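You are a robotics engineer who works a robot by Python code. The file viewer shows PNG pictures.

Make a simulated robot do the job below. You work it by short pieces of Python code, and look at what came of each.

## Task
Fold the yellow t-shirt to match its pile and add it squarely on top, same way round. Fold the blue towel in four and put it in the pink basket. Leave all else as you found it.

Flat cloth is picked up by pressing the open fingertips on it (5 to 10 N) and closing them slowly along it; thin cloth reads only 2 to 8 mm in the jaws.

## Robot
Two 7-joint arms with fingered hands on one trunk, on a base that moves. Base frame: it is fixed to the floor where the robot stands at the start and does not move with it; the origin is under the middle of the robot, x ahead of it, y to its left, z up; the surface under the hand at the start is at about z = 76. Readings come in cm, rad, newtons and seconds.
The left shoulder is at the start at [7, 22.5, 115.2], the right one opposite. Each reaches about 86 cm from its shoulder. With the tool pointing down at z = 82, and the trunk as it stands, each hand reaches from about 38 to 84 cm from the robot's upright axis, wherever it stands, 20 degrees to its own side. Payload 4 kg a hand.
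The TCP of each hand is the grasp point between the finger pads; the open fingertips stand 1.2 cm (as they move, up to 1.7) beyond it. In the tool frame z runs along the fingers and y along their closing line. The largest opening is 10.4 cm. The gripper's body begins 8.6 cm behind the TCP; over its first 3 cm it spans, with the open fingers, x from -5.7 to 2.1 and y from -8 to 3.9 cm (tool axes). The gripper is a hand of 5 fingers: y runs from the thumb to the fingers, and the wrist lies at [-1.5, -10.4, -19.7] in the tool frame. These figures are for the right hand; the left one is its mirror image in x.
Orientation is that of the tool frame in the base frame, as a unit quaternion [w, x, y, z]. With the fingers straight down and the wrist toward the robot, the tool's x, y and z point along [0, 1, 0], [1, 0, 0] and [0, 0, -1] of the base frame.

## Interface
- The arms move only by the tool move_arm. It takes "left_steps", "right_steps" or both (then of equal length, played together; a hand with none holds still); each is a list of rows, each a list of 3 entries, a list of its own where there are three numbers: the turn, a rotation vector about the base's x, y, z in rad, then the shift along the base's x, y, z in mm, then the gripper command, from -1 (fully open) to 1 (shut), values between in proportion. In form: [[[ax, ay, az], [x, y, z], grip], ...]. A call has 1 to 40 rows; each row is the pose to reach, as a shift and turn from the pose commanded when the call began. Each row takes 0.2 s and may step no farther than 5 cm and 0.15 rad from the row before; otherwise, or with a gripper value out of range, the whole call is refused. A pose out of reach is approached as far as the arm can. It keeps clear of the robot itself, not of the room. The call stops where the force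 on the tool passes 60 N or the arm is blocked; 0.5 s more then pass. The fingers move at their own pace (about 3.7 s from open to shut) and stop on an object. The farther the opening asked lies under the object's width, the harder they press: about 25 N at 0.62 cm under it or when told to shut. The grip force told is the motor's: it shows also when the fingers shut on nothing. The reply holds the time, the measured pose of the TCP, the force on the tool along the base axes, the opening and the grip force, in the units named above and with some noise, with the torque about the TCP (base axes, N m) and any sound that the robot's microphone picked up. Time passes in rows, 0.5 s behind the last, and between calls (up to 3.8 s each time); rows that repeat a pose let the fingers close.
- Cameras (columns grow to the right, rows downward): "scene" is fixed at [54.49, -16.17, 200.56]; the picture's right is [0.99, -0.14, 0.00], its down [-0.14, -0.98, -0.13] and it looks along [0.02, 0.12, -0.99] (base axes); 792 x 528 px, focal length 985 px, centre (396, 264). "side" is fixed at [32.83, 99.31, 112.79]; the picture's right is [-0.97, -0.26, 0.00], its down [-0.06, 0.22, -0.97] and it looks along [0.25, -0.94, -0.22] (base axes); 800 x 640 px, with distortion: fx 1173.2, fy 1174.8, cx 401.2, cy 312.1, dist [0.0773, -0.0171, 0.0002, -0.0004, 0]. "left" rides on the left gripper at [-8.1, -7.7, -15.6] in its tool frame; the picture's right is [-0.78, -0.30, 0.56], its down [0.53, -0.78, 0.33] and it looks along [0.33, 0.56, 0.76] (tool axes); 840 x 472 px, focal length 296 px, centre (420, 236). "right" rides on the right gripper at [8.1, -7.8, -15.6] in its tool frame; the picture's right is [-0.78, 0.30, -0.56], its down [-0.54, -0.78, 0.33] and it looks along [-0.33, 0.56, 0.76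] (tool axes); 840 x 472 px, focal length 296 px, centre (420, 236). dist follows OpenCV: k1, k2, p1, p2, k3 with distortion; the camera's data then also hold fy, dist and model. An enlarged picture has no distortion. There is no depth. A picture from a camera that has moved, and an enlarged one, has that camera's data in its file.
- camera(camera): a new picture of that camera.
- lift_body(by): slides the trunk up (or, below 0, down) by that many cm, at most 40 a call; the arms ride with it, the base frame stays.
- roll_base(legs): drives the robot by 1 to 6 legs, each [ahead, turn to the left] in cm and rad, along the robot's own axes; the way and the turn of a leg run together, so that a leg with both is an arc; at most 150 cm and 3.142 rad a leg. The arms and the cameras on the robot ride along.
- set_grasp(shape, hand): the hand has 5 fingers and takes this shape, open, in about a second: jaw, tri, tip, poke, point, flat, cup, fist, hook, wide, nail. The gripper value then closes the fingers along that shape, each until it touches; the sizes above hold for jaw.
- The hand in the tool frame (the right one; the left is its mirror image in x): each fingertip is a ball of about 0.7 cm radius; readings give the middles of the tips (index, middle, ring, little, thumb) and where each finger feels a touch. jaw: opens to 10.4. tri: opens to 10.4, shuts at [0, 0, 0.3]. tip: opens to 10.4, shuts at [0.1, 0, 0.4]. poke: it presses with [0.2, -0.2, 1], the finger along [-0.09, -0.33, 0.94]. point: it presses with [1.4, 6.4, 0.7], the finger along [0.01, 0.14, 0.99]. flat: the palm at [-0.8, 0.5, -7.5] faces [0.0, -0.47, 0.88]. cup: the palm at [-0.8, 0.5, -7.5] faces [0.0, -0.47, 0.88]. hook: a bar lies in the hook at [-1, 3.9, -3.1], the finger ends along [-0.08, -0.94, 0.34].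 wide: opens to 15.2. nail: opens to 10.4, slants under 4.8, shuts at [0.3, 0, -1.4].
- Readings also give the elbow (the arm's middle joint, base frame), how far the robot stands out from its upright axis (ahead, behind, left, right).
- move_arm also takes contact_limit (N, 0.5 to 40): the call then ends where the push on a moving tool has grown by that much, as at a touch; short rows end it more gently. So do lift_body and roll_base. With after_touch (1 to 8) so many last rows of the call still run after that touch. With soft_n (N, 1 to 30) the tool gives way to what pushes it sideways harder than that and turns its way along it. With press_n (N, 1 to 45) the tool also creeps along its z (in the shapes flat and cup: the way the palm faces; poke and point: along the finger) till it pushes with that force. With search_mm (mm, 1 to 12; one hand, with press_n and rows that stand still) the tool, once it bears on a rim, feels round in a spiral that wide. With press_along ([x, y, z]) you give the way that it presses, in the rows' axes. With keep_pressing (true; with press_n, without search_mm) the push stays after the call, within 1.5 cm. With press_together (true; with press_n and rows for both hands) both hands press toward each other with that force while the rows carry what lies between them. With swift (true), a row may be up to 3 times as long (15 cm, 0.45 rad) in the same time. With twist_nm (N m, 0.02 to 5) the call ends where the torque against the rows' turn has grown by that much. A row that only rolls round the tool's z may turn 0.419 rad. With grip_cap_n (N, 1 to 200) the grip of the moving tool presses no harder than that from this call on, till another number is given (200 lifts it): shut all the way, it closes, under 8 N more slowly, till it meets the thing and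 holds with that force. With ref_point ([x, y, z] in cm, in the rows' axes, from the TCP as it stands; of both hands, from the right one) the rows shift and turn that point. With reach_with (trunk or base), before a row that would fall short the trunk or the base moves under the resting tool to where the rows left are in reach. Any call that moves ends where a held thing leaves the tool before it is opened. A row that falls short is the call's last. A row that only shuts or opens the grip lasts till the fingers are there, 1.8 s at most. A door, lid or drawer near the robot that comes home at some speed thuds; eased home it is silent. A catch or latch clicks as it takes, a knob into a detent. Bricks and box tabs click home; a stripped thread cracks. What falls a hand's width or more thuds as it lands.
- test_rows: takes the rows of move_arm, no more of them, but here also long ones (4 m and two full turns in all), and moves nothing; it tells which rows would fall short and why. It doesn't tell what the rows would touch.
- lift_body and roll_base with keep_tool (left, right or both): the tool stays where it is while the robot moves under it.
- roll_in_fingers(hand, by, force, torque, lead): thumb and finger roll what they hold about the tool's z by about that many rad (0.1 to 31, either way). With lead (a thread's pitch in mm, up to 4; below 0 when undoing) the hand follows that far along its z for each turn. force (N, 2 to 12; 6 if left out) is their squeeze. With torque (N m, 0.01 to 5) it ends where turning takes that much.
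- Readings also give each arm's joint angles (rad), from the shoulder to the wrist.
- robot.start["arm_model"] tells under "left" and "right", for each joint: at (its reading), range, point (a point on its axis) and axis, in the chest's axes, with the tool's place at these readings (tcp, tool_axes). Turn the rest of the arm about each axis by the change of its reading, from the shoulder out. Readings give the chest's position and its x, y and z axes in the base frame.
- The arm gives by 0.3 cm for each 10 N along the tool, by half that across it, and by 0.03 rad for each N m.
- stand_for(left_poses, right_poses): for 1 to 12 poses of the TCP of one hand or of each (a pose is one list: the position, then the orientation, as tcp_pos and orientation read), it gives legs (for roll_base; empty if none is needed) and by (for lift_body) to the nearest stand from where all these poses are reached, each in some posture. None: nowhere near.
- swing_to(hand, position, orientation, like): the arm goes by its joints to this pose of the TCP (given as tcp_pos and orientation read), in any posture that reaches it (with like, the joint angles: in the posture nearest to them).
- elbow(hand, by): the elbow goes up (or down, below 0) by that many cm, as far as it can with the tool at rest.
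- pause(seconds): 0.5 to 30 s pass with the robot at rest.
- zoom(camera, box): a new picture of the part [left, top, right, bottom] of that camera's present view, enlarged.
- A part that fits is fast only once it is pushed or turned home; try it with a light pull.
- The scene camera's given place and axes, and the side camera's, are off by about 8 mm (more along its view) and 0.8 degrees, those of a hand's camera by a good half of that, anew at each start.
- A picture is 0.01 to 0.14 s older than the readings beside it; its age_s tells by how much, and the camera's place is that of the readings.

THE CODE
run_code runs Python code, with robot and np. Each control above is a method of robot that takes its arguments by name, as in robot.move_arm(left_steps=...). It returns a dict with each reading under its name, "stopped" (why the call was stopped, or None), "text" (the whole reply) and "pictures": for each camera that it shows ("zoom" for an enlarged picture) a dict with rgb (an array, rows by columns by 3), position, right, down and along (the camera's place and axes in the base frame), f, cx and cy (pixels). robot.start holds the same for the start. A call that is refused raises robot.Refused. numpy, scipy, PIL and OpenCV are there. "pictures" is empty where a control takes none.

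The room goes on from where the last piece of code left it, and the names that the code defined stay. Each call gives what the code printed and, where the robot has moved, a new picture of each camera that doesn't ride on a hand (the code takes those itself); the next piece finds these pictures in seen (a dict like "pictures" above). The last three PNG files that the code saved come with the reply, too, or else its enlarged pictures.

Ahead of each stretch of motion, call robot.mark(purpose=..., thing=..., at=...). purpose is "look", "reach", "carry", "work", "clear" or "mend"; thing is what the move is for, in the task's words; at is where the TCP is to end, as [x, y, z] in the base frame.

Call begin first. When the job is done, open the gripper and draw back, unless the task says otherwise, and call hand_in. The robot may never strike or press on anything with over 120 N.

Request:
begin()

```text
The code runs in /workdir/runs/start0.
clock: 0.0
left_tcp_pos: [44.85, 14.03, 89.77]
left_orientation: [0.0, 0.707, 0.707, 0.0]
left_wrist_force: [0.0, 0.0, 0.0]
left_wrist_torque: [0.0, 0.0, 0.0]
left_width: 10.37
left_grasp_force: 0.0
left_shape: jaw
left_fingertips: [[-0.63, 5.81, 0.29], [1.07, 5.9, 0.39], [2.77, 5.98, 0.03], [4.28, 5.67, -1.87], [0.06, -5.93, 0.16]]
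left_joint angles: [0.853, 0.756, -1.009, 2.335, 0.569, -1.735, 1.201]
left_elbow: [26.71, 43.9, 99.5]
right_tcp_pos: [54.29, -27.94, 91.16]
right_orientation: [0.0, 0.707, 0.707, 0.0]
right_wrist_force: [0.0, 0.0, 0.0]
right_wrist_torque: [0.0, 0.0, 0.0]
right_width: 10.37
right_grasp_force: 0.1
right_shape: jaw
right_fingertips: [[0.57, 5.83, 0.29], [-1.15, 5.83, 0.39], [-2.81, 5.93, -0.04], [-4.37, 5.74, -1.95], [-0.01, -5.92, 0.22]]
right_joint angles: [0.546, 0.733, -0.333, 2.011, 0.639, -1.604, 0.529]
right_elbow: [21.6, -44.1, 94.9]
trunk travel left (down, up): [-64.7, 29.3]
robot x, y, heading: [-0.19, -0.09, 0.002]
stands out: [62.0, 27.0, 52.0, 52.0]
chest position: [0.02, 0.0, 115.21]
chest axes: [[1.0, 0.0, -0.0002], [0.0, 1.0, 0.0], [0.0002, 0.0, 1.0]]
at 0 s; pictures: scene, side
```

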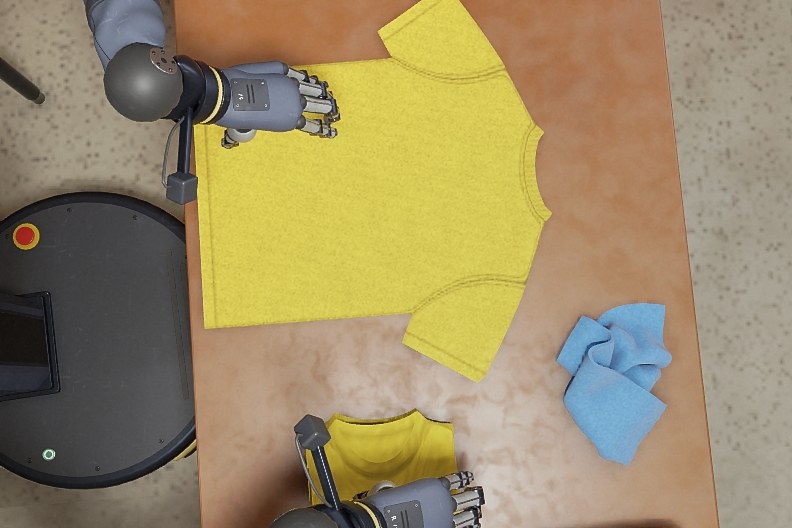

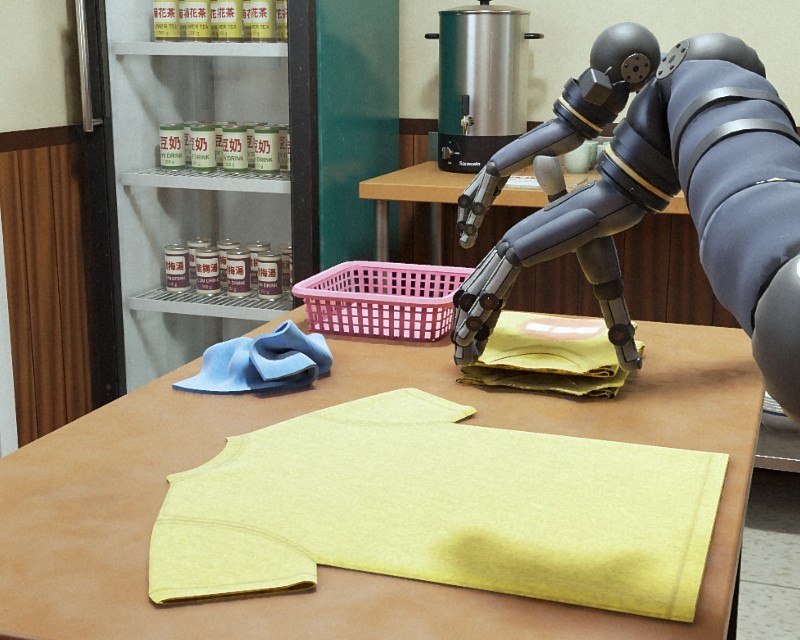

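```python
from PIL import Image
import json
print(robot.start.keys())
for k,p in robot.start['pictures'].items():
    print(k,{a:b for a,b in p.items() if a!='rgb'})
def save(p,name): Image.fromarray(np.asarray(p['rgb']).astype(np.uint8)).save(name)
L0=robot.camera(camera='left'); R0=robot.camera(camera='right')
print(L0['text'])
save(L0['pictures']['left'],'l.png'); save(R0['pictures']['right'],'r.png')
z=robot.zoom(camera='side',box=[420,280,680,420]); save(z['pictures']['zoom'],'z.png')
print(robot.start['arm_model'])
```

```text
dict_keys(['stopped', 'text', 'clock', 'left_tcp_pos', 'left_orientation', 'left_wrist_force', 'left_wrist_torque', 'left_width', 'left_grasp_force', 'left_shape', 'left_fingertips', 'left_joint angles', 'left_elbow', 'right_tcp_pos', 'right_orientation', 'right_wrist_force', 'right_wrist_torque', 'right_width', 'right_grasp_force', 'right_shape', 'right_fingertips', 'right_joint angles', 'right_elbow', 'trunk travel left (down, up)', 'robot x, y, heading', 'stands out', 'chest position', 'chest axes', 'pictures', 'arm_model'])
scene {'position': array([ 54.49, -16.17, 200.56]), 'right': array([ 0.9896, -0.1435,  0.    ]), 'down': array([-0.1424, -0.9818, -0.1258]), 'along': array([ 0.0181,  0.1245, -0.9921]), 'f': 985.3, 'cx': 396.0, 'cy': 264.0, 'age_s': 0.062}
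right {'position': array([ 46.56, -19.79, 106.75]), 'right': array([ 0.2968, -0.7756,  0.5571]), 'down': array([-0.7764, -0.5356, -0.3321]), 'along': array([ 0.5561, -0.334 , -0.7611]), 'f': 296.0, 'cx': 420.0, 'cy': 236.0, 'age_s': 0.024}
left {'position': array([ 37.08,   5.8 , 105.3 ]), 'right': array([-0.2957, -0.7765, -0.5564]), 'down': array([-0.7776,  0.534 , -0.3319]), 'along': array([ 0.5548,  0.3345, -0.7618]), 'f': 296.0, 'cx': 420.0, 'cy': 236.0, 'age_s': 0.032}
side {'position': array([ 32.83,  99.31, 112.79]), 'right': array([-0.9658, -0.2593,  0.    ]), 'down': array([-0.0583,  0.217 , -0.9744]), 'along': array([ 0.2527, -0.9411, -0.2247]), 'f': 1173.2, 'cx': 401.2, 'cy': 312.1, 'fy': 1174.8, 'dist': array([ 0.0773, -0.0171,  0.0002, -0.0004,  0.    ]), 'model': 'radial', 'age_s': 0.04}
taken
{'left': {'at': [0.85364, 0.7552, -1.00967, 2.3356, 0.56898, -1.73486, 1.19991], 'range': [[-1.15192, 2.96706], [-0.40143, 2.56563], [-2.56563, 2.56563], [0.03491, 2.51327], [-2.86234, 2.86234], [-2.00713, 2.00713], [-3.00197, 3.00197]], 'point': [[6.98, 15.5, 0.01], [6.98, 22.5, 0.01], [12.42, 29.29, -4.73], [26.67, 43.89, -15.74], [30.41, 34.9, -12.98], [34.38, 15.52, -5.69], [37.69, 15.53, -10.09]], 'axis': [[0.0, -1.0, 0.0], [0.6571, 0.0, 0.7538], [-0.5489, -0.6854, 0.4785], [-0.2814, -0.3875, -0.8779], [-0.1879, 0.9194, -0.3456], [-0.7441, -0.3629, -0.5609], [-0.6019, -0.0004, 0.7986]], 'slides': [False, False, False, False, False, False, False], 'tcp': [44.82, 14.03, -25.42], 'tool_axes': [[-0.0007, 1.0, 0.0], [1.0, 0.0007, 0.0001], [0.0001, 0.0, -1.0]]}, 'right': {'at': [0.54664, 0.73251, -0.33301, 2.01044, 0.63931, -1.60343, 0.52866], 'range': [[-1.15192, 2.96706], [-0.40143, 2.56563], [-2.56563, 2.56563], [0.03491, 2.51327], [-2.86234, 2.86234], [-2.00713, 2.00713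], [-3.00197, 3.00197]], 'point': [[6.98, -15.5, 0.01], [6.98, -22.5, 0.01], [10.81, -29.12, -6.28], [21.58, -44.08, -20.34], [29.7, -40.08, -15.81], [43.8, -29.44, -4.31], [47.11, -29.44, -8.7]], 'axis': [[0.0, -1.0, 0.0], [-0.8542, 0.0, -0.5199], [0.3866, -0.6688, -0.6351], [-0.0493, -0.7026, 0.7099], [0.6689, 0.5046, 0.5459], [0.403, -0.8632, 0.3041], [0.6025, 0.0001, -0.7981]], 'slides': [False, False, False, False, False, False, False], 'tcp': [54.26, -27.94, -24.02], 'tool_axes': [[-0.0005, 1.0, -0.0003], [1.0, 0.0005, 0.0008], [0.0008, -0.0003, -1.0]]}}
at 0 s; pictures: l.png, r.png, z.png
```

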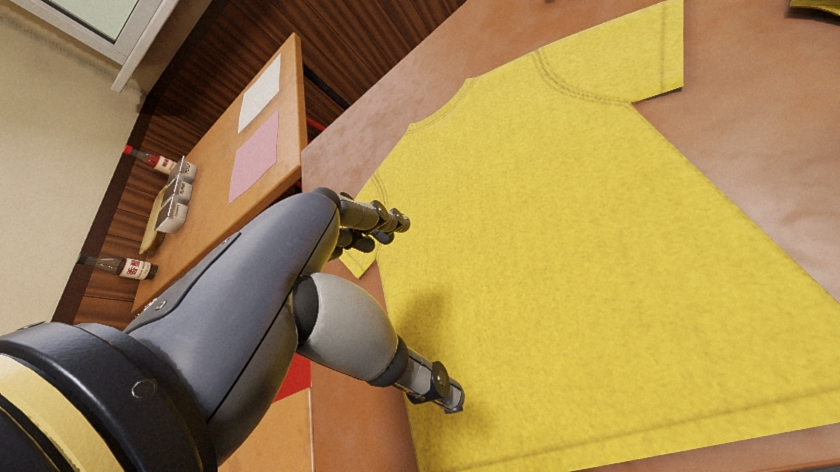

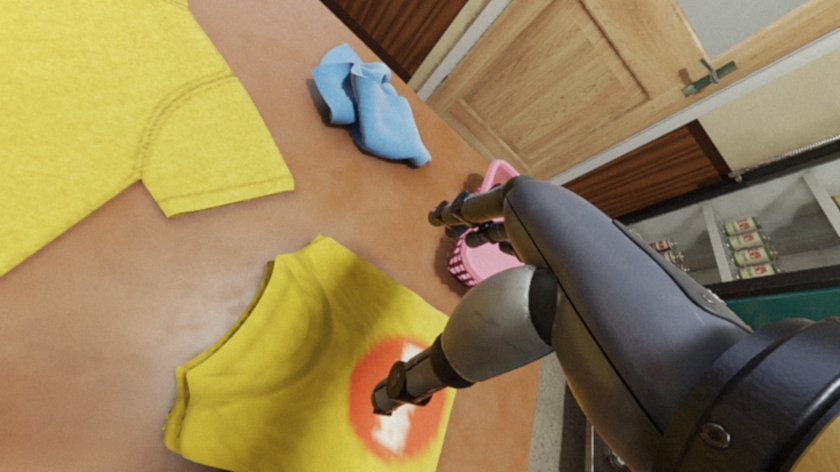

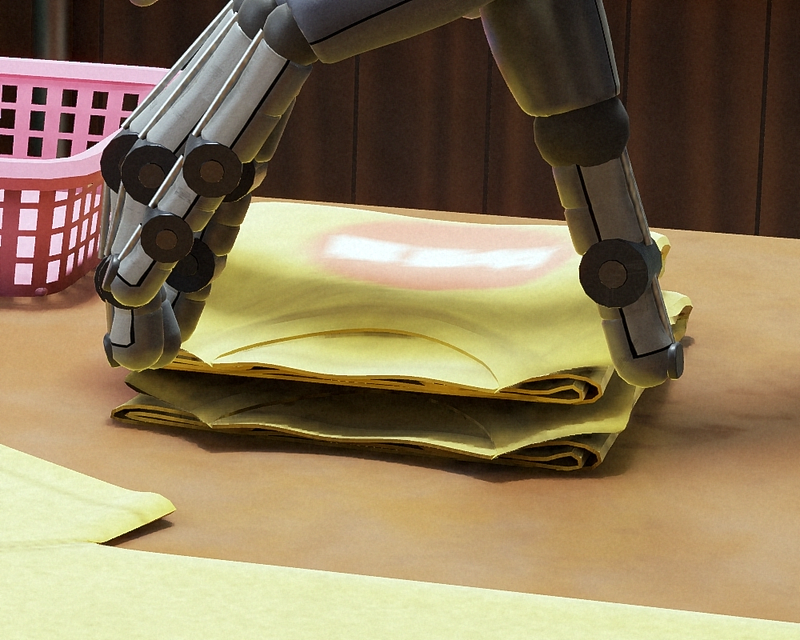

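```python
z1=robot.zoom(camera='scene',box=[280,390,490,528]); save(z1['pictures']['zoom'],'z1.png')
z2=robot.zoom(camera='right',box=[140,215,480,472]); save(z2['pictures']['zoom'],'z2.png')
z3=robot.zoom(camera='scene',box=[520,285,700,480]); save(z3['pictures']['zoom'],'z3.png')
for z in (z1,z2,z3): print({a:b for a,b in z['pictures']['zoom'].items() if a!='rgb'}, z['pictures']['zoom']['rgb'].shape)
```

```text
{'position': array([ 54.49, -16.17, 200.56]), 'right': array([ 0.9896, -0.1435,  0.    ]), 'down': array([-0.1424, -0.9818, -0.1258]), 'along': array([ 0.0181,  0.1245, -0.9921]), 'f': 3715.8, 'cx': 437.5, 'cy': -467.7, 'age_s': 0.062} (528, 792, 3)
{'position': array([ 46.56, -19.79, 106.75]), 'right': array([ 0.2968, -0.7756,  0.5571]), 'down': array([-0.7764, -0.5356, -0.3321]), 'along': array([ 0.5561, -0.334 , -0.7611]), 'f': 543.7, 'cx': 622.0, 'cy': 38.6, 'age_s': 0.024} (472, 840, 3)
{'position': array([ 54.49, -16.17, 200.56]), 'right': array([ 0.9896, -0.1435,  0.    ]), 'down': array([-0.1424, -0.9818, -0.1258]), 'along': array([ 0.0181,  0.1245, -0.9921]), 'f': 2667.8, 'cx': -183.4, 'cy': -56.9, 'age_s': 0.062} (528, 792, 3)
at 0 s; pictures: z1.png, z2.png, z3.png
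```

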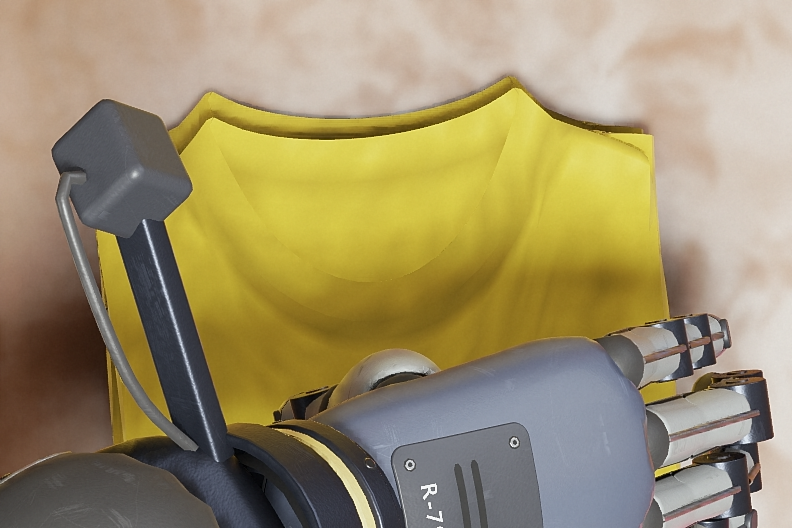

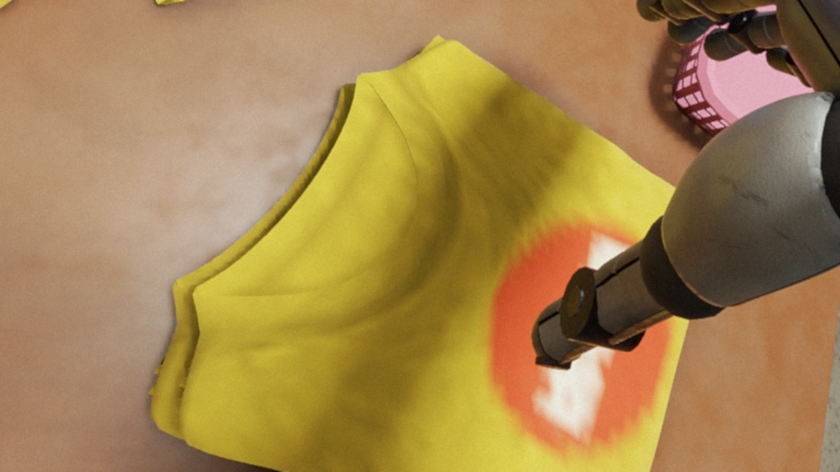

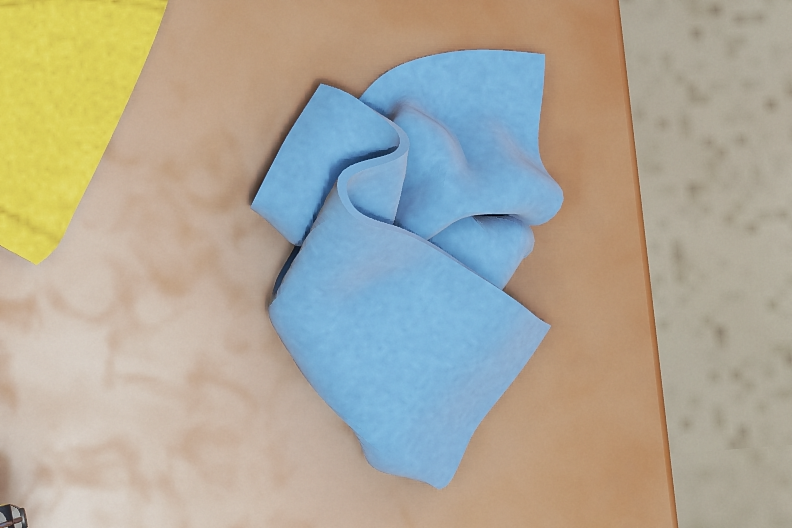

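```python
import cv2
from scipy.spatial.transform import Rotation as Rot
def ray(p,u,v):
    if 'dist' in p and p.get('dist') is not None and np.any(p['dist']):
        K=np.array([[p['f'],0,p['cx']],[0,p.get('fy',p['f']),p['cy']],[0,0,1]])
        x,y=cv2.undistortPoints(np.array([[[u,v]]],float),K,np.array(p['dist']))[0,0]
    else: x=(u-p['cx'])/p['f']; y=(v-p['cy'])/p['f']
    return np.array(p['right'])*x+np.array(p['down'])*y+np.array(p['along'])
def bp(p,u,v,z=76.0):
    d=ray(p,u,v); o=np.array(p['position']); return o+d*(z-o[2])/d[2]
def proj(p,P):
    P=np.asarray(P,float)-np.array(p['position'])
    x=P@np.array(p['right']);y=P@np.array(p['down']);w=P@np.array(p['along'])
    w=np.where(w>1e-3,w,np.nan); x=x/w;y=y/w
    if 'dist' in p and p.get('dist') is not None:
        k1,k2,p1,p2,k3=p['dist']; r2=x*x+y*y; s=1+k1*r2+k2*r2*r2
        x,y=x*s+2*p1*x*y+p2*(r2+2*x*x), y*s+p1*(r2+2*y*y)+2*p2*x*y
        x=np.where(r2<1,x,np.nan)
    return np.stack([x*p['f']+p['cx'],y*p.get('fy',p['f'])+p['cy']],-1)
def tri(*obs):
    A=np.zeros((3,3));b=np.zeros(3)
    for p,u,v in obs:
        d=ray(p,u,v);d/=np.linalg.norm(d);M=np.eye(3)-np.outer(d,d);A+=M;b+=M@np.array(p['position'])
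    X=np.linalg.solve(A,b)
    return X,[round(float(np.linalg.norm(np.cross(X-np.array(p['position']),ray(p,u,v)/np.linalg.norm(ray(p,u,v))))),2) for p,u,v in obs]
def ortho(p,x0,x1,y0,y1,z=76.0,s=8,grid=5,name=None):
    # picture: right = +x, down = -y (like the scene camera)
    xs=x0+(np.arange(int((x1-x0)*s))+.5)/s; ys=y1-(np.arange(int((y1-y0)*s))+.5)/s
    X,Y=np.meshgrid(xs,ys); uv=proj(p,np.stack([X,Y,np.full_like(X,z)],-1)); uv=np.nan_to_num(uv,nan=-10)
    im=cv2.remap(np.ascontiguousarray(p['rgb']).astype(np.uint8),(uv[...,0]-.5).astype(np.float32),(uv[...,1]-.5).astype(np.float32),cv2.INTER_CUBIC)
    if grid:
        ov=im.copy()
        for x in np.arange(np.ceil(x0/grid)*grid,x1,grid):
            u=int((x-x0)*s); cv2.line(ov,(u,0),(u,im.shape[0]),(0,0,0),1)
        for y in np.arange(np.ceil(y0/grid)*grid,y1,grid):
            v=int((y1-y)*s); cv2.line(ov,(0,v),(im.shape[1],v),(0,0,0),1)
        im=cv2.addWeighted(ov,.3,im,.7,0)
        for x in np.arange(np.ceil(x0/grid)*grid,x1,grid): cv2.putText(im,'%d'%x,(int((x-x0)*s)+1,11),0,.38,(255,255,255),1)
        for y in np.arange(np.ceil(y0/grid)*grid,y1,grid): cv2.putText(im,'%d'%y,(1,int((y1-y)*s)-2),0,.38,(255,255,255),1)
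    if name: Image.fromarray(im).save(name)
    return im
S0=robot.start['pictures']['scene']; D0=robot.start['pictures']['side']; PL=L0['pictures']['left']; PR=R0['pictures']['right']
ortho(S0,20,105,-45,45,s=10,name='a.png')
ortho(PR,25,105,-75,5,s=10,z=76,name='b.png')
ortho(D0,20,105,-90,50,s=7,name='c.png')
np.set_printoptions(precision=2,suppress=True)
for n,(a,b,c) in {'hemR':((204,329),(728,455),None),'slvR_a':((402,342),(476,410),(683,88)),'slvR_b':((480,382),(413,388),None),'pitR':((411,315),(455,422),(633,102)),'neckR':((552,215),(226,438),(470,78)),'neckL':((544,131),(167,476),(411,124)),'slvL_a':((378,31),(316,584),None)}.items():
    print(n,bp(S0,*a),bp(D0,*b),None if c is None else bp(PL,*c), tri((S0,*a),(D0,*b)))
```

```text
hemR [31.56 -5.25 76.  ] [30.51 -6.7  76.  ] None (array([31.08, -5.3 , 76.38]), [0.55, 0.55])
slvR_a [ 56.09 -10.46  76.  ] [ 55.24 -13.71  76.  ] [ 55.38 -10.93  76.  ] (array([ 55.37, -10.64,  76.97]), [0.72, 0.72])
slvR_b [ 65.05 -16.83  76.  ] [ 63.43 -19.6   76.  ] None (array([ 63.91, -17.07,  76.8 ]), [1.1, 1.1])
pitR [57.71 -7.25 76.  ] [56.48 -9.36 76.  ] [57.18 -7.69 76.  ] (array([56.9 , -7.46, 76.62]), [0.81, 0.81])
neckR [77.47  2.86 76.  ] [76.5   0.93 76.  ] [76.8   2.27 76.  ] (array([76.62,  2.49, 76.65]), [0.76, 0.76])
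neckL [78.25 13.91 76.  ] [77.44 11.48 76.  ] [77.67 13.18 76.  ] (array([77.33, 13.37, 76.88]), [0.79, 0.79])
slvL_a [58.85 30.33 76.  ] [58.14 27.86 76.  ] None (array([58.17, 29.76, 76.97]), [0.67, 0.67])
at 0 s; pictures: a.png, b.png, c.png
```

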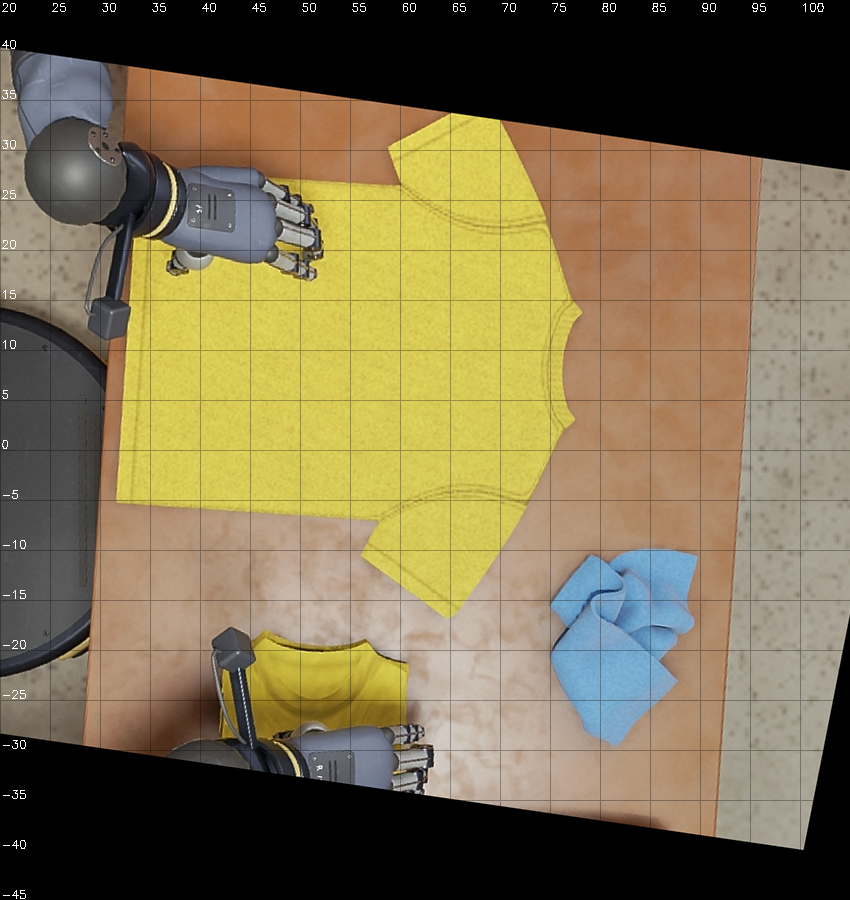

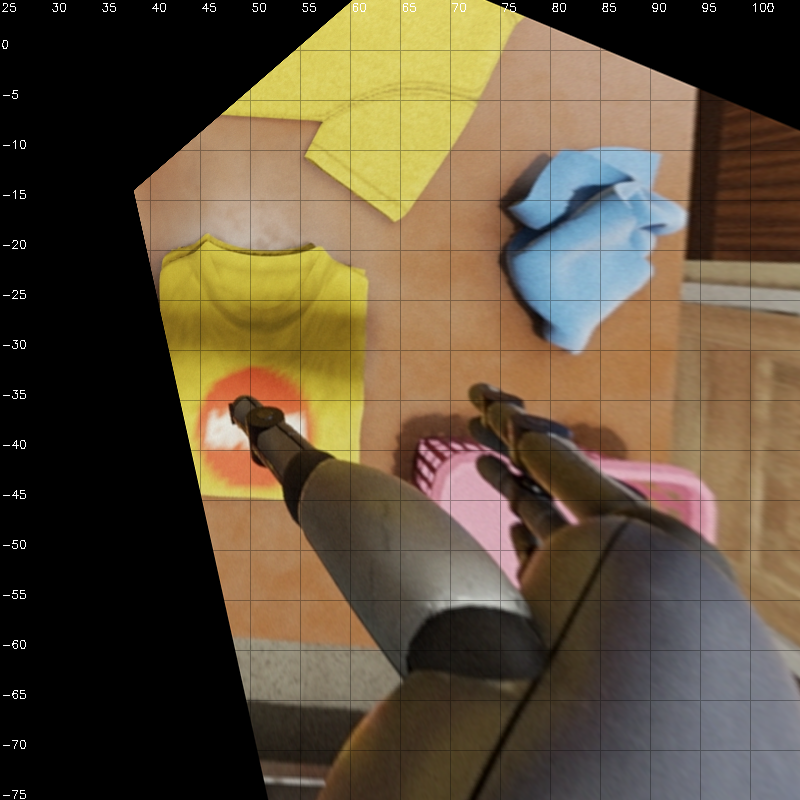

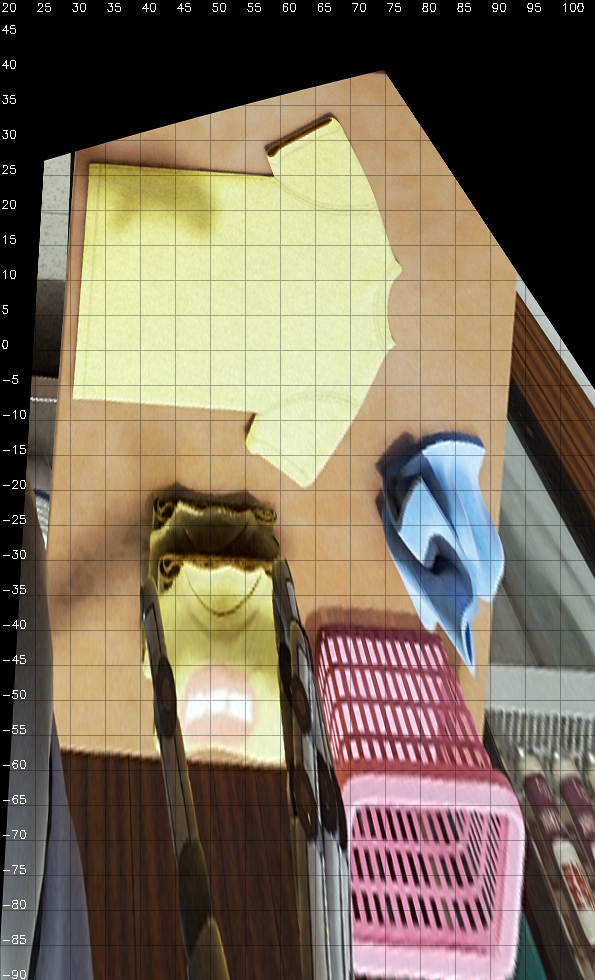

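```python
def Rq(q): return Rot.from_quat([q[1],q[2],q[3],q[0]])
def tips(r,h): return np.array(r[h+'_tcp_pos'])+Rq(r[h+'_orientation']).apply(np.array(r[h+'_fingertips']))
def over(p,P,name=None,rad=0.7,col=(255,0,0)):
    im=np.ascontiguousarray(p['rgb']).astype(np.uint8).copy()
    for X in P:
        uv=proj(p,X)
        if np.any(np.isnan(uv)): continue
        d=(np.array(X)-p['position'])@p['along']
        cv2.circle(im,(int(uv[0]),int(uv[1])),max(2,int(rad*p['f']/d)),col,1)
    if name: Image.fromarray(im).save(name)
    return im
T=np.vstack([tips(robot.start,'left'),tips(robot.start,'right')])
za=robot.zoom(camera='scene',box=[200,60,360,167])['pictures']['zoom']
zb=robot.zoom(camera='scene',box=[350,430,510,528])['pictures']['zoom']
zc=robot.zoom(camera='side',box=[430,170,670,390])['pictures']['zoom']
Image.fromarray(np.vstack([over(za,T),over(zb,T)])).save('a.png'); over(zc,T,'b.png')
zd=robot.zoom(camera='side',box=[140,520,340,640])['pictures']['zoom']; save(zd,'c.png')
```

```text
at 0 s; pictures: a.png, b.png, c.png
```

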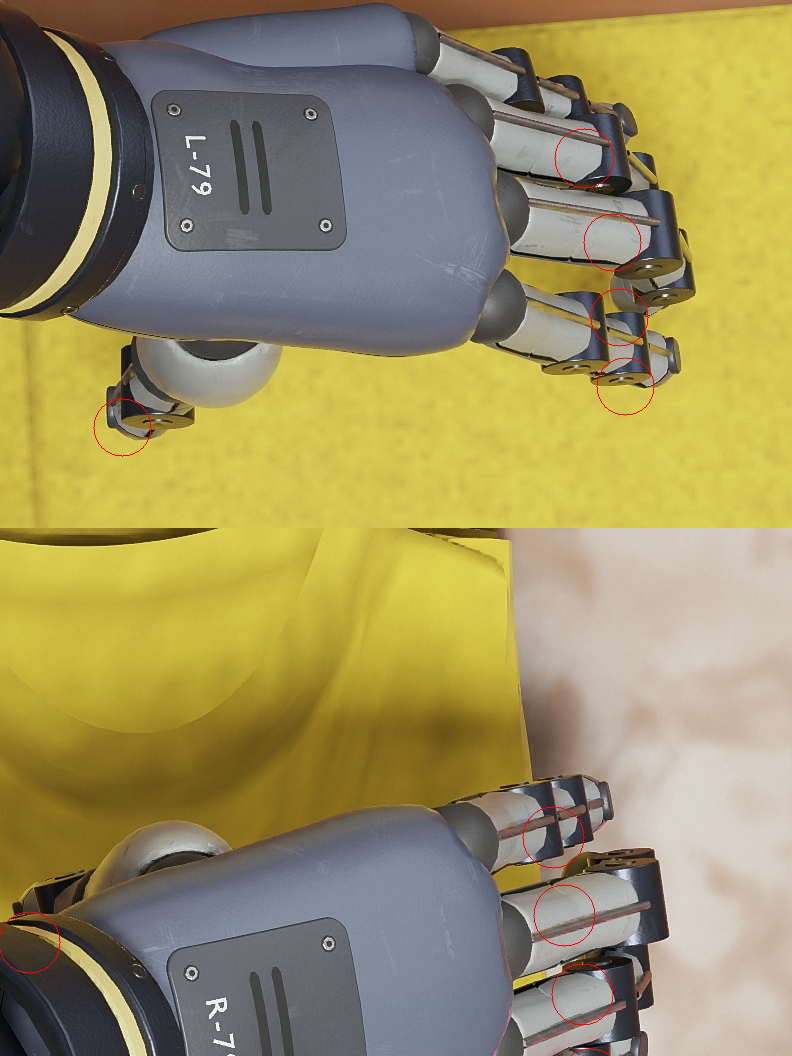

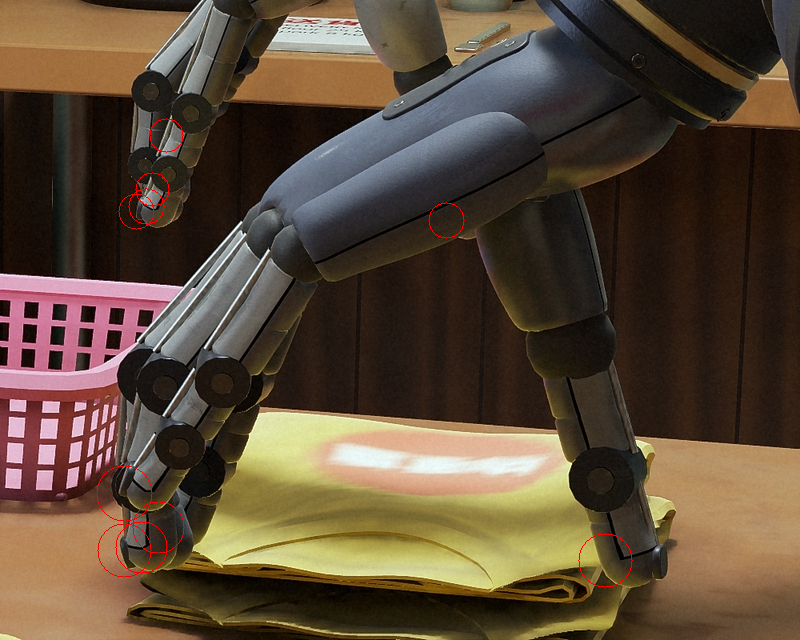

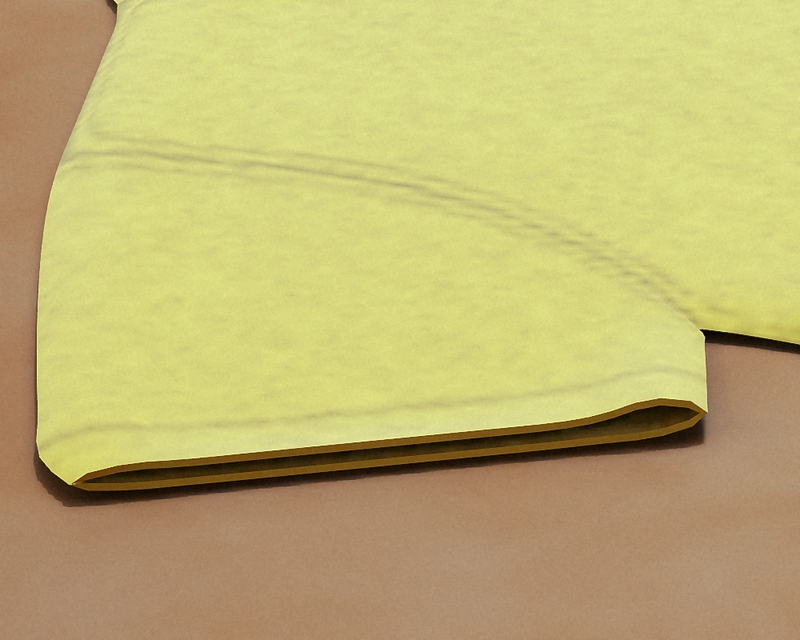

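```python
from scipy.optimize import least_squares
def adj(p,c):
    q=dict(p); R=Rot.from_rotvec(c[3:6])
    q['position']=np.array(p['position'])+c[:3]
    for k in('right','down','along'): q[k]=R.apply(np.array(p[k]))
    return q
zs={}
def zz(cam,u,v,w=70):
    H={'scene':(792,528),'side':(800,640),'left':(840,472),'right':(840,472)}[cam]
    h=w*H[1]/H[0]
    l=min(max(0,u-w),H[0]-2*w); t=min(max(0,v-h),H[1]-2*h)
    return robot.zoom(camera=cam,box=[int(l),int(t),int(l+2*w),int(t+2*h)])['pictures']['zoom']
obs={'hemR':[('S',204.5,329),('D',728,454)],
 'slvRa':[('S',402,342.5),('D',476.5,410),('L',683.5,88),('R',167,217)],
 'slvRb':[('S',480.5,382.5),('D',413,388),('R',294.5,190)],
 'pitR':[('S',411,315),('D',455,422),('L',633,102),('R',141,180)],
 'neckR':[('S',552,215),('D',226,438),('L',470,78)],
 'neckL':[('S',544.5,131),('D',167,476),('L',411,124)],
 'slvLa':[('S',378,31),('D',316.5,586),('L',358,278)],
 'pitL':[('S',391,58),('D',316,564)]}
cams={'S':S0,'D':D0,'L':PL,'R':PR}; ci={'S':0,'D':1,'L':2,'R':3}
known=[(za,0,T[4],(133,412)),(za,0,T[0],(648,362)),(za,0,T[1],(638,292)),(zb,0,T[5],(580,277)),(zc,1,T[4],(627,556)),(zc,1,T[5],(162,208)),(zc,1,T[3],(152,487))]
names=list(obs)
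def res(x):
    C=x[:24].reshape(4,6); z=x[24]; P=x[25:].reshape(-1,2); r=[]
    for i,n in enumerate(names):
        for c,u,v in obs[n]: r+=list((proj(adj(cams[c],C[ci[c]]),[*P[i],z])-(u,v))/1.2)
    for p,i,X,uv in known: r+=list((proj(adj(p,C[i]),X)-uv)/6)
    for i,s in enumerate((1,1,.55,.55)): r+=list(C[i,:3]/(0.6*s))+list(C[i,3:]/(np.radians(.55)*s))
    r.append((z-76.3)/0.5)
    return np.array(r)
x0=np.r_[np.zeros(24),76.3,np.array([bp(S0,*obs[n][0][1:])[:2] for n in names]).ravel()]
sol=least_squares(res,x0,loss='soft_l1'); x=sol.x
CC=dict(zip(('scene','side','left','right'),x[:24].reshape(4,6)))
print({k:(v[:3],np.degrees(v[3:])) for k,v in CC.items()},x[24]); print(res(x).round(1))
SP={n:x[25:].reshape(-1,2)[i] for i,n in enumerate(names)}; print(SP)
def fix(p,cam): return adj(p,CC[cam]) if cam in('scene','side') else p
Sf=fix(S0,'scene'); Df=fix(D0,'side'); PRf=adj(PR,CC['right'])
print('hemL',bp(Df,694,621,76.3),'slvLb',bp(Df,158,604,76.3))
Z1=fix(z1['pictures']['zoom'],'scene'); Z2=adj(z2['pictures']['zoom'],CC['right']); ZD=fix(z['pictures']['zoom'],'side') if False else None
zp=fix(robot.zoom(camera='side',box=[420,280,680,420])['pictures']['zoom'],'side')
print('top collar near',tri((Z1,213,118),(Z2,195,289),(zp,497,391)))
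print('top collar far',tri((Z1,516,88),(Z2,359,74),(zp,212,365)))
print('low collar near',tri((Z1,208,92),(Z2,175,282),(zp,493,456)))
print('low collar far',tri((Z1,511,76),(Z2,345,84),(zp,213,430)))
ortho(PRf,35,70,-50,-15,z=78.8,s=22,name='a.png'); ortho(Z1,35,70,-50,-15,z=78.8,s=22,name='b.png'); ortho(zp,35,70,-50,-15,z=78.8,s=22,name='c.png')
```

```text
{'scene': (array([-0.15, -0.18, -0.05]), array([-0.16,  0.26, -0.33])), 'side': (array([0.07, 0.53, 0.13]), array([ 0.09, -0.01,  0.32])), 'left': (array([ 0.  , -0.12,  0.04]), array([-0.14, -0.13,  0.05])), 'right': (array([ 0.04, -0.25, -0.17]), array([-0.11,  0.02, -0.03]))} 76.27997917447273
[ 0.8 -0.3  0.5 -0.5 -0.  -0.1  0.9  2.6 -0.2 -0.4  0.3 -0.2 -0.9  0.8
 -2.7  0.2 -0.3  0.1  0.1 -0.3 -0.7 -0.3  0.5  0.5  0.   0.2  0.3 -0.5
  0.7 -1.1 -0.6 -0.2 -0.1  0.4 -0.1  0.3 -0.4 -0.1 -0.5  0.6 -0.5  0.8
  0.7  0.   0.  -1.   0.2 -1.1  1.3 -0.9 -0.9  0.2 -0.2  0.3  0.3  0.6
  0.4 -0.1 -0.2 -0.  -0.2  0.3 -0.3 -0.3 -0.1 -0.3  0.5 -0.6  0.1  0.9
  0.2  0.2 -0.   0.6  0.  -0.4  0.1 -0.5 -0.4  0.2  0.1 -0.8 -0.5 -0.4
  0.1 -0.1 -0. ]
{'hemR': array([31.13, -5.66]), 'slvRa': array([ 55.39, -11.06]), 'slvRb': array([ 64.19, -17.59]), 'pitR': array([57.05, -7.78]), 'neckR': array([76.84,  2.19]), 'neckL': array([77.63, 13.05]), 'slvLa': array([58.29, 29.52]), 'pitL': array([59.55, 25.9 ])}
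hemL [33.21 27.51 76.3 ] slvLb [67.6  34.54 76.3 ]
top collar near (array([ 46.01, -19.37,  78.86]), [0.14, 0.19, 0.09])
top collar far (array([ 56.  , -19.84,  78.95]), [0.13, 0.13, 0.03])
low collar near (array([ 45.92, -18.56,  76.81]), [0.14, 0.18, 0.15])
low collar far (array([ 55.92, -19.52,  76.71]), [0.15, 0.18, 0.04])
at 0 s; pictures: a.png, b.png, c.png
```

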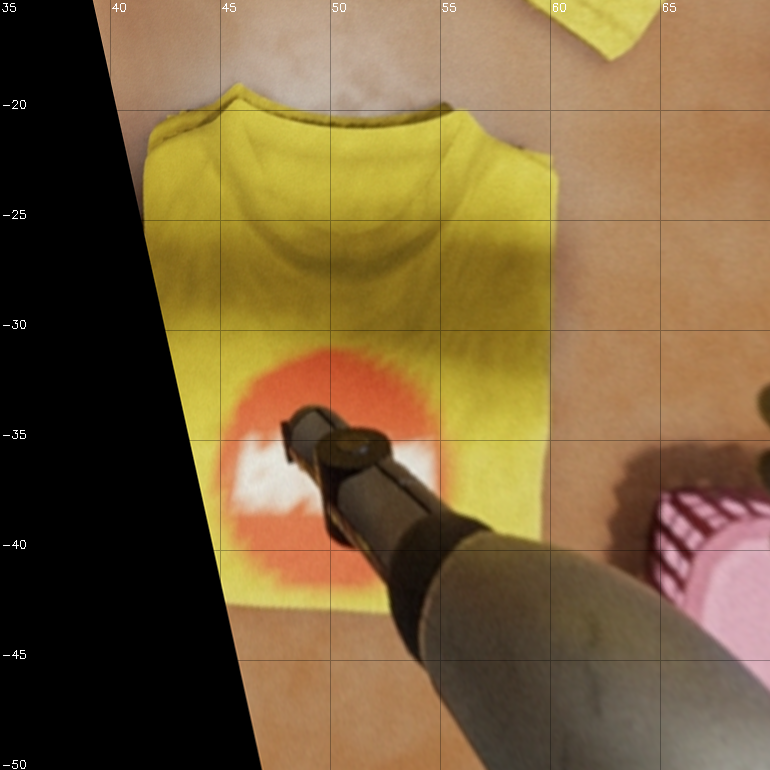

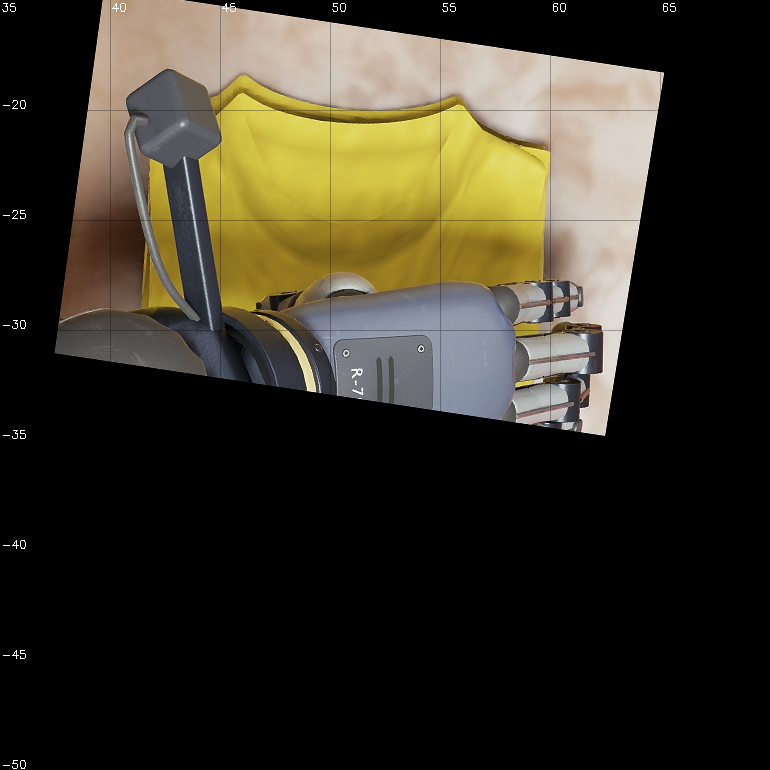

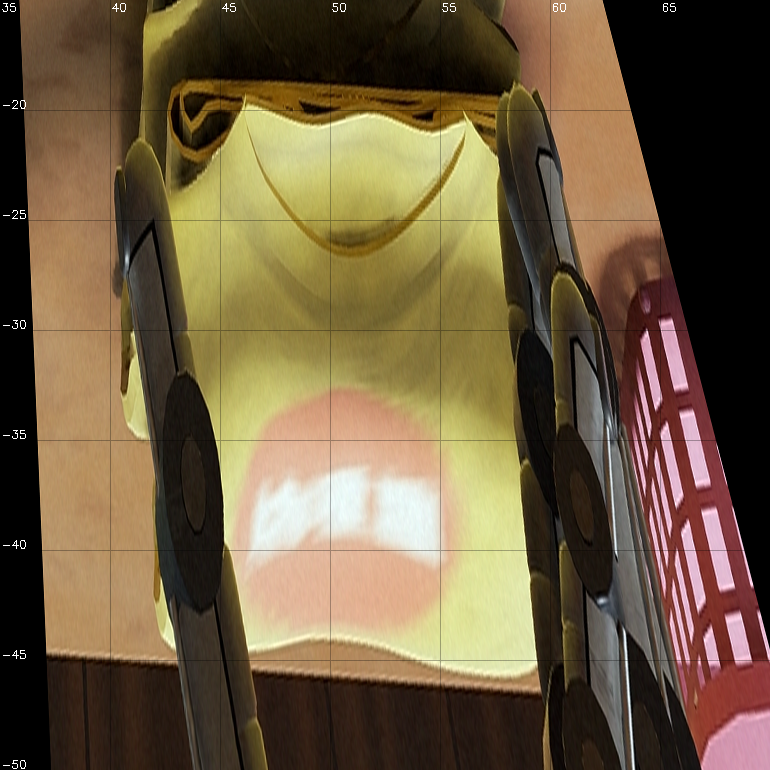

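```python
save(robot.zoom(camera='side',box=[540,320,660,410])['pictures']['zoom'],'a.png')
save(robot.zoom(camera='side',box=[445,325,565,410])['pictures']['zoom'],'b.png')
save(robot.zoom(camera='side',box=[160,250,480,410])['pictures']['zoom'],'c.png')
```

```text
at 0 s; pictures: a.png, b.png, c.png
```

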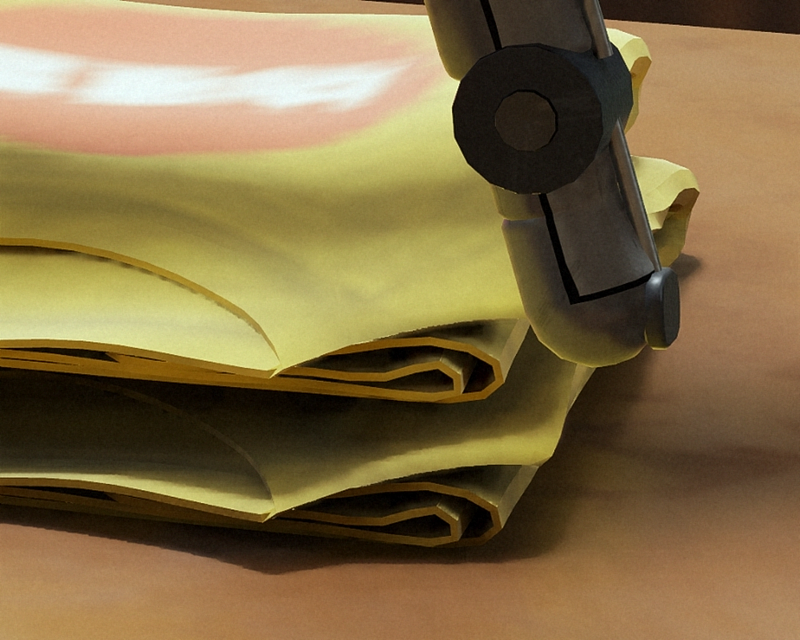

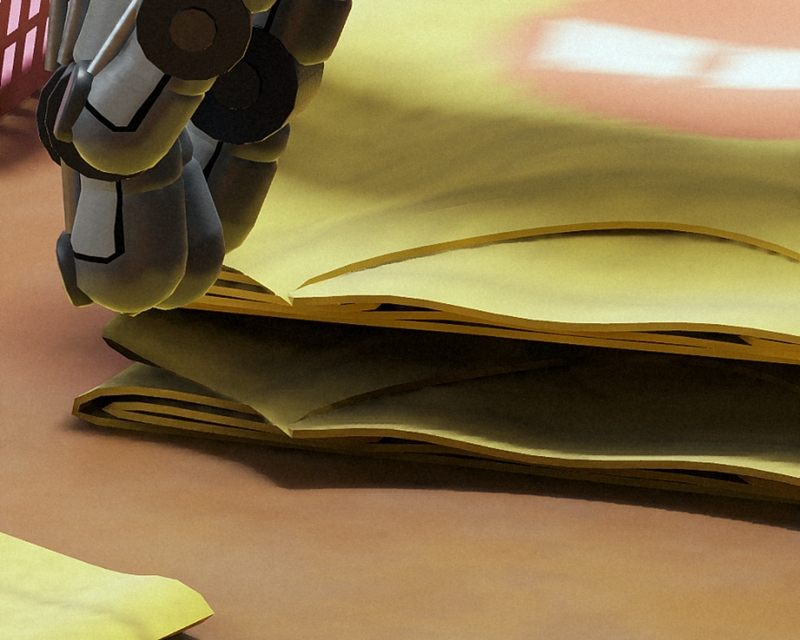

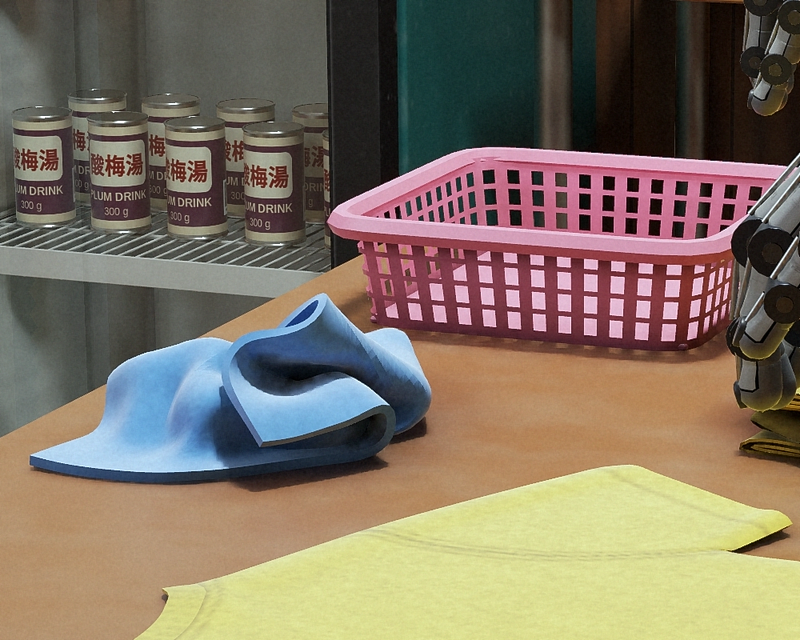

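```python
from scipy.spatial.transform import Slerp
AM=robot.start['arm_model']
R_DOWN=Rot.from_matrix(np.array([[0,1,0],[1,0,0],[0,0,-1]]).T)
def ori(yaw=0,tilt=0,tdir=0):
    # yaw about z (deg); then lean: wrist end of the tool goes toward azimuth tdir by tilt deg
    a=np.radians(tdir); ax=np.array([-np.sin(a),np.cos(a),0])
    return Rot.from_rotvec(ax*np.radians(tilt))*Rot.from_euler('z',yaw,degrees=True)*R_DOWN
def qof(R): x,y,z_,w=R.as_quat(); return [float(w),float(x),float(y),float(z_)]
def rodr(a,t):
    K=np.array([[0,-a[2],a[1]],[a[2],0,-a[0]],[-a[1],a[0],0]]); return np.eye(3)+np.sin(t)*K+(1-np.cos(t))*K@K
def fk(h,q,chest=(np.array([0,0,115.21]),np.eye(3))):
    m=AM[h]; R=np.eye(3); t=np.zeros(3); pts=[]
    for i in range(7):
        p=np.array(m['point'][i]); a=np.array(m['axis'][i]); a=a/np.linalg.norm(a)
        pts.append(R@p+t); Ri=rodr(a,q[i]-m['at'][i]); t=R@(p-Ri@p)+t; R=R@Ri
    c,Rc=chest
    return c+Rc@(R@np.array(m['tcp'])+t), Rc@R@np.array(m['tool_axes']).T, np.array([c+Rc@p for p in pts])
def ik(h,P,R,q0,chest=(np.array([0,0,115.21]),np.eye(3))):
    rg=np.array(AM[h]['range']); Rm=R.as_matrix(); q0=np.clip(q0,rg[:,0]+.03,rg[:,1]-.03)
    def f(q):
        p,Rr,_=fk(h,q,chest); return np.r_[p-P,30*Rot.from_matrix(Rr@Rm.T).as_rotvec(),0.05*(q-q0)]
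    s=least_squares(f,q0,bounds=(rg[:,0]+.02,rg[:,1]-.02),max_nfev=60); return s.x,np.linalg.norm(s.fun[:6])
ST=robot.start
CMD={h:[np.array(ST[h+'_tcp_pos']),Rq(ST[h+'_orientation']),-1.0] for h in('left','right')}
def g_of(w): return float(np.clip(1-2*w/10.4,-1,1))
def rows_from(h,poses):
    P0,R0_,_=CMD[h]
    return [[[float(v) for v in (R*R0_.inv()).as_rotvec()],[float(v) for v in (np.array(P)-P0)*10],float(g)] for P,R,g in poses]
def test(left=None,right=None):
    kw={}
    if left is not None: kw['left_steps']=rows_from('left',left)
    if right is not None: kw['right_steps']=rows_from('right',right)
    try: print(robot.test_rows(**kw)['text'])
    except robot.Refused as e: print('refused',e)
# shirt frame: u along the shirt (toward the collar), v to the left, origin middle of the hem
hemR=SP['hemR']; hemL=np.array([33.25,27.6]); O=(hemR+hemL)/2; nk=(SP['neckR']+SP['neckL'])/2
U=(nk-O)/np.linalg.norm(nk-O); V=np.array([-U[1],U[0]]); TH=np.degrees(np.arctan2(U[1],U[0]))
def W(u,v,z): return np.r_[O+u*U+v*V,z]
def uv(P): d=np.array(P[:2])-O; return np.array([d@U,d@V])
print(O,TH); print({k:uv(v) for k,v in SP.items()},uv(hemL),uv([67.6,34.54]))
for yl,yr in((-90,90),(-60,60),(-45,45),(0,0)):
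    print(yl,yr)
    test(left=[(W(2,-16,84),ori(yl+TH),0),(W(2,-16,77),ori(yl+TH),0),(W(2,-9,84),ori(yl+TH,10,90),0),(W(2,-2,78),ori(yl+TH,25,90),0)],
         right=[(W(31,-23,84),ori(yr+TH),0),(W(31,-23,77),ori(yr+TH),0),(W(31,-9,90),ori(yr+TH,10,90),0),(W(31,5,78),ori(yr+TH,25,90),0)])
```

```text
[32.19 10.97] -4.256305166674412
{'hemR': array([  0.18, -16.66]), 'slvRa': array([ 24.77, -20.25]), 'slvRb': array([ 34.03, -26.11]), 'pitR': array([ 26.18, -16.86]), 'neckR': array([45.17, -5.44]), 'neckL': array([45.16,  5.44]), 'slvLa': array([24.65, 20.43]), 'pitL': array([26.17, 16.91])} [-0.18 16.66] [33.56 26.13]
-90 90
right hand would fall short: row 4 (row 4: the arm is stretched; short by 6.8 cm and 0.105 rad; no clear posture reaches the last pose from here; it does with the base 10.0 cm ahead and 0.0 to the left and the trunk moved by -15.0; with reach_with the robot looks for a place from which the rows are in reach)
left fingertips at the last pose, as now bent (base frame): [[33.0, 3.5, 80.2], [34.7, 3.3, 80.2], [36.4, 3.2, 80.6], [37.9, 4.2, 82.3], [34.5, 14.1, 75.3]]
right fingertips at the last pose, as now bent (base frame): [[63.3, 18.8, 75.3], [65.0, 18.8, 75.2], [66.7, 18.8, 75.6], [68.2, 19.3, 77.5], [63.0, 8.2, 80.3]]
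-60 60
right hand would fall short: row 4 (row 4: the arm would meet the robot's body; short by 2.2 cm and 0.035 rad; the last pose is in reach with the trunk moved by -15.0 cm; with reach_with the robot looks for a place from which the rows are in reach)
left fingertips at the last pose, as now bent (base frame): [[36.0, 3.7, 80.1], [37.6, 4.3, 79.7], [39.2, 5.0, 79.8], [40.4, 6.7, 81.1], [31.5, 13.6, 75.6]]
right fingertips at the last pose, as now bent (base frame): [[66.2, 18.2, 75.6], [67.7, 17.4, 75.9], [69.1, 16.7, 76.6], [70.2, 16.5, 78.8], [60.1, 9.2, 79.9]]
-45 45
right hand would fall short: row 4 (row 4: the arm would meet the robot's body; short by 1.8 cm and 0.017 rad; the last pose is in reach with the trunk moved by -10.0 cm; with reach_with the robot looks for a place from which the rows are in reach)
left fingertips at the last pose, as now bent (base frame): [[37.4, 4.4, 79.8], [38.7, 5.3, 79.2], [40.1, 6.4, 79.2], [41.0, 8.3, 80.4], [30.2, 12.8, 75.9]]
right fingertips at the last pose, as now bent (base frame): [[67.5, 17.4, 76.0], [68.6, 16.2, 76.4], [69.8, 15.2, 77.3], [70.6, 14.9, 79.5], [59.0, 10.1, 79.5]]
0 0
right hand would fall short: row 4 (row 4: the arm would meet the robot's body; short by 5.6 cm and 0.087 rad; no clear posture reaches the last pose from here; it does with the base 10.0 cm ahead and 0.0 to the left and the trunk moved by -15.0; with reach_with the robot looks for a place from which the rows are in reach)
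left fingertips at the last pose, as now bent (base frame): [[39.8, 7.8, 78.2], [40.0, 9.3, 77.4], [40.2, 11.0, 77.0], [40.0, 13.1, 78.1], [28.1, 9.1, 77.7]]
right fingertips at the last pose, as now bent (base frame): [[69.3, 13.7, 77.7], [69.3, 12.1, 78.3], [69.1, 10.7, 79.4], [68.8, 10.2, 81.7], [57.6, 14.0, 77.6]]
at 0 s; pictures: scene, side
```

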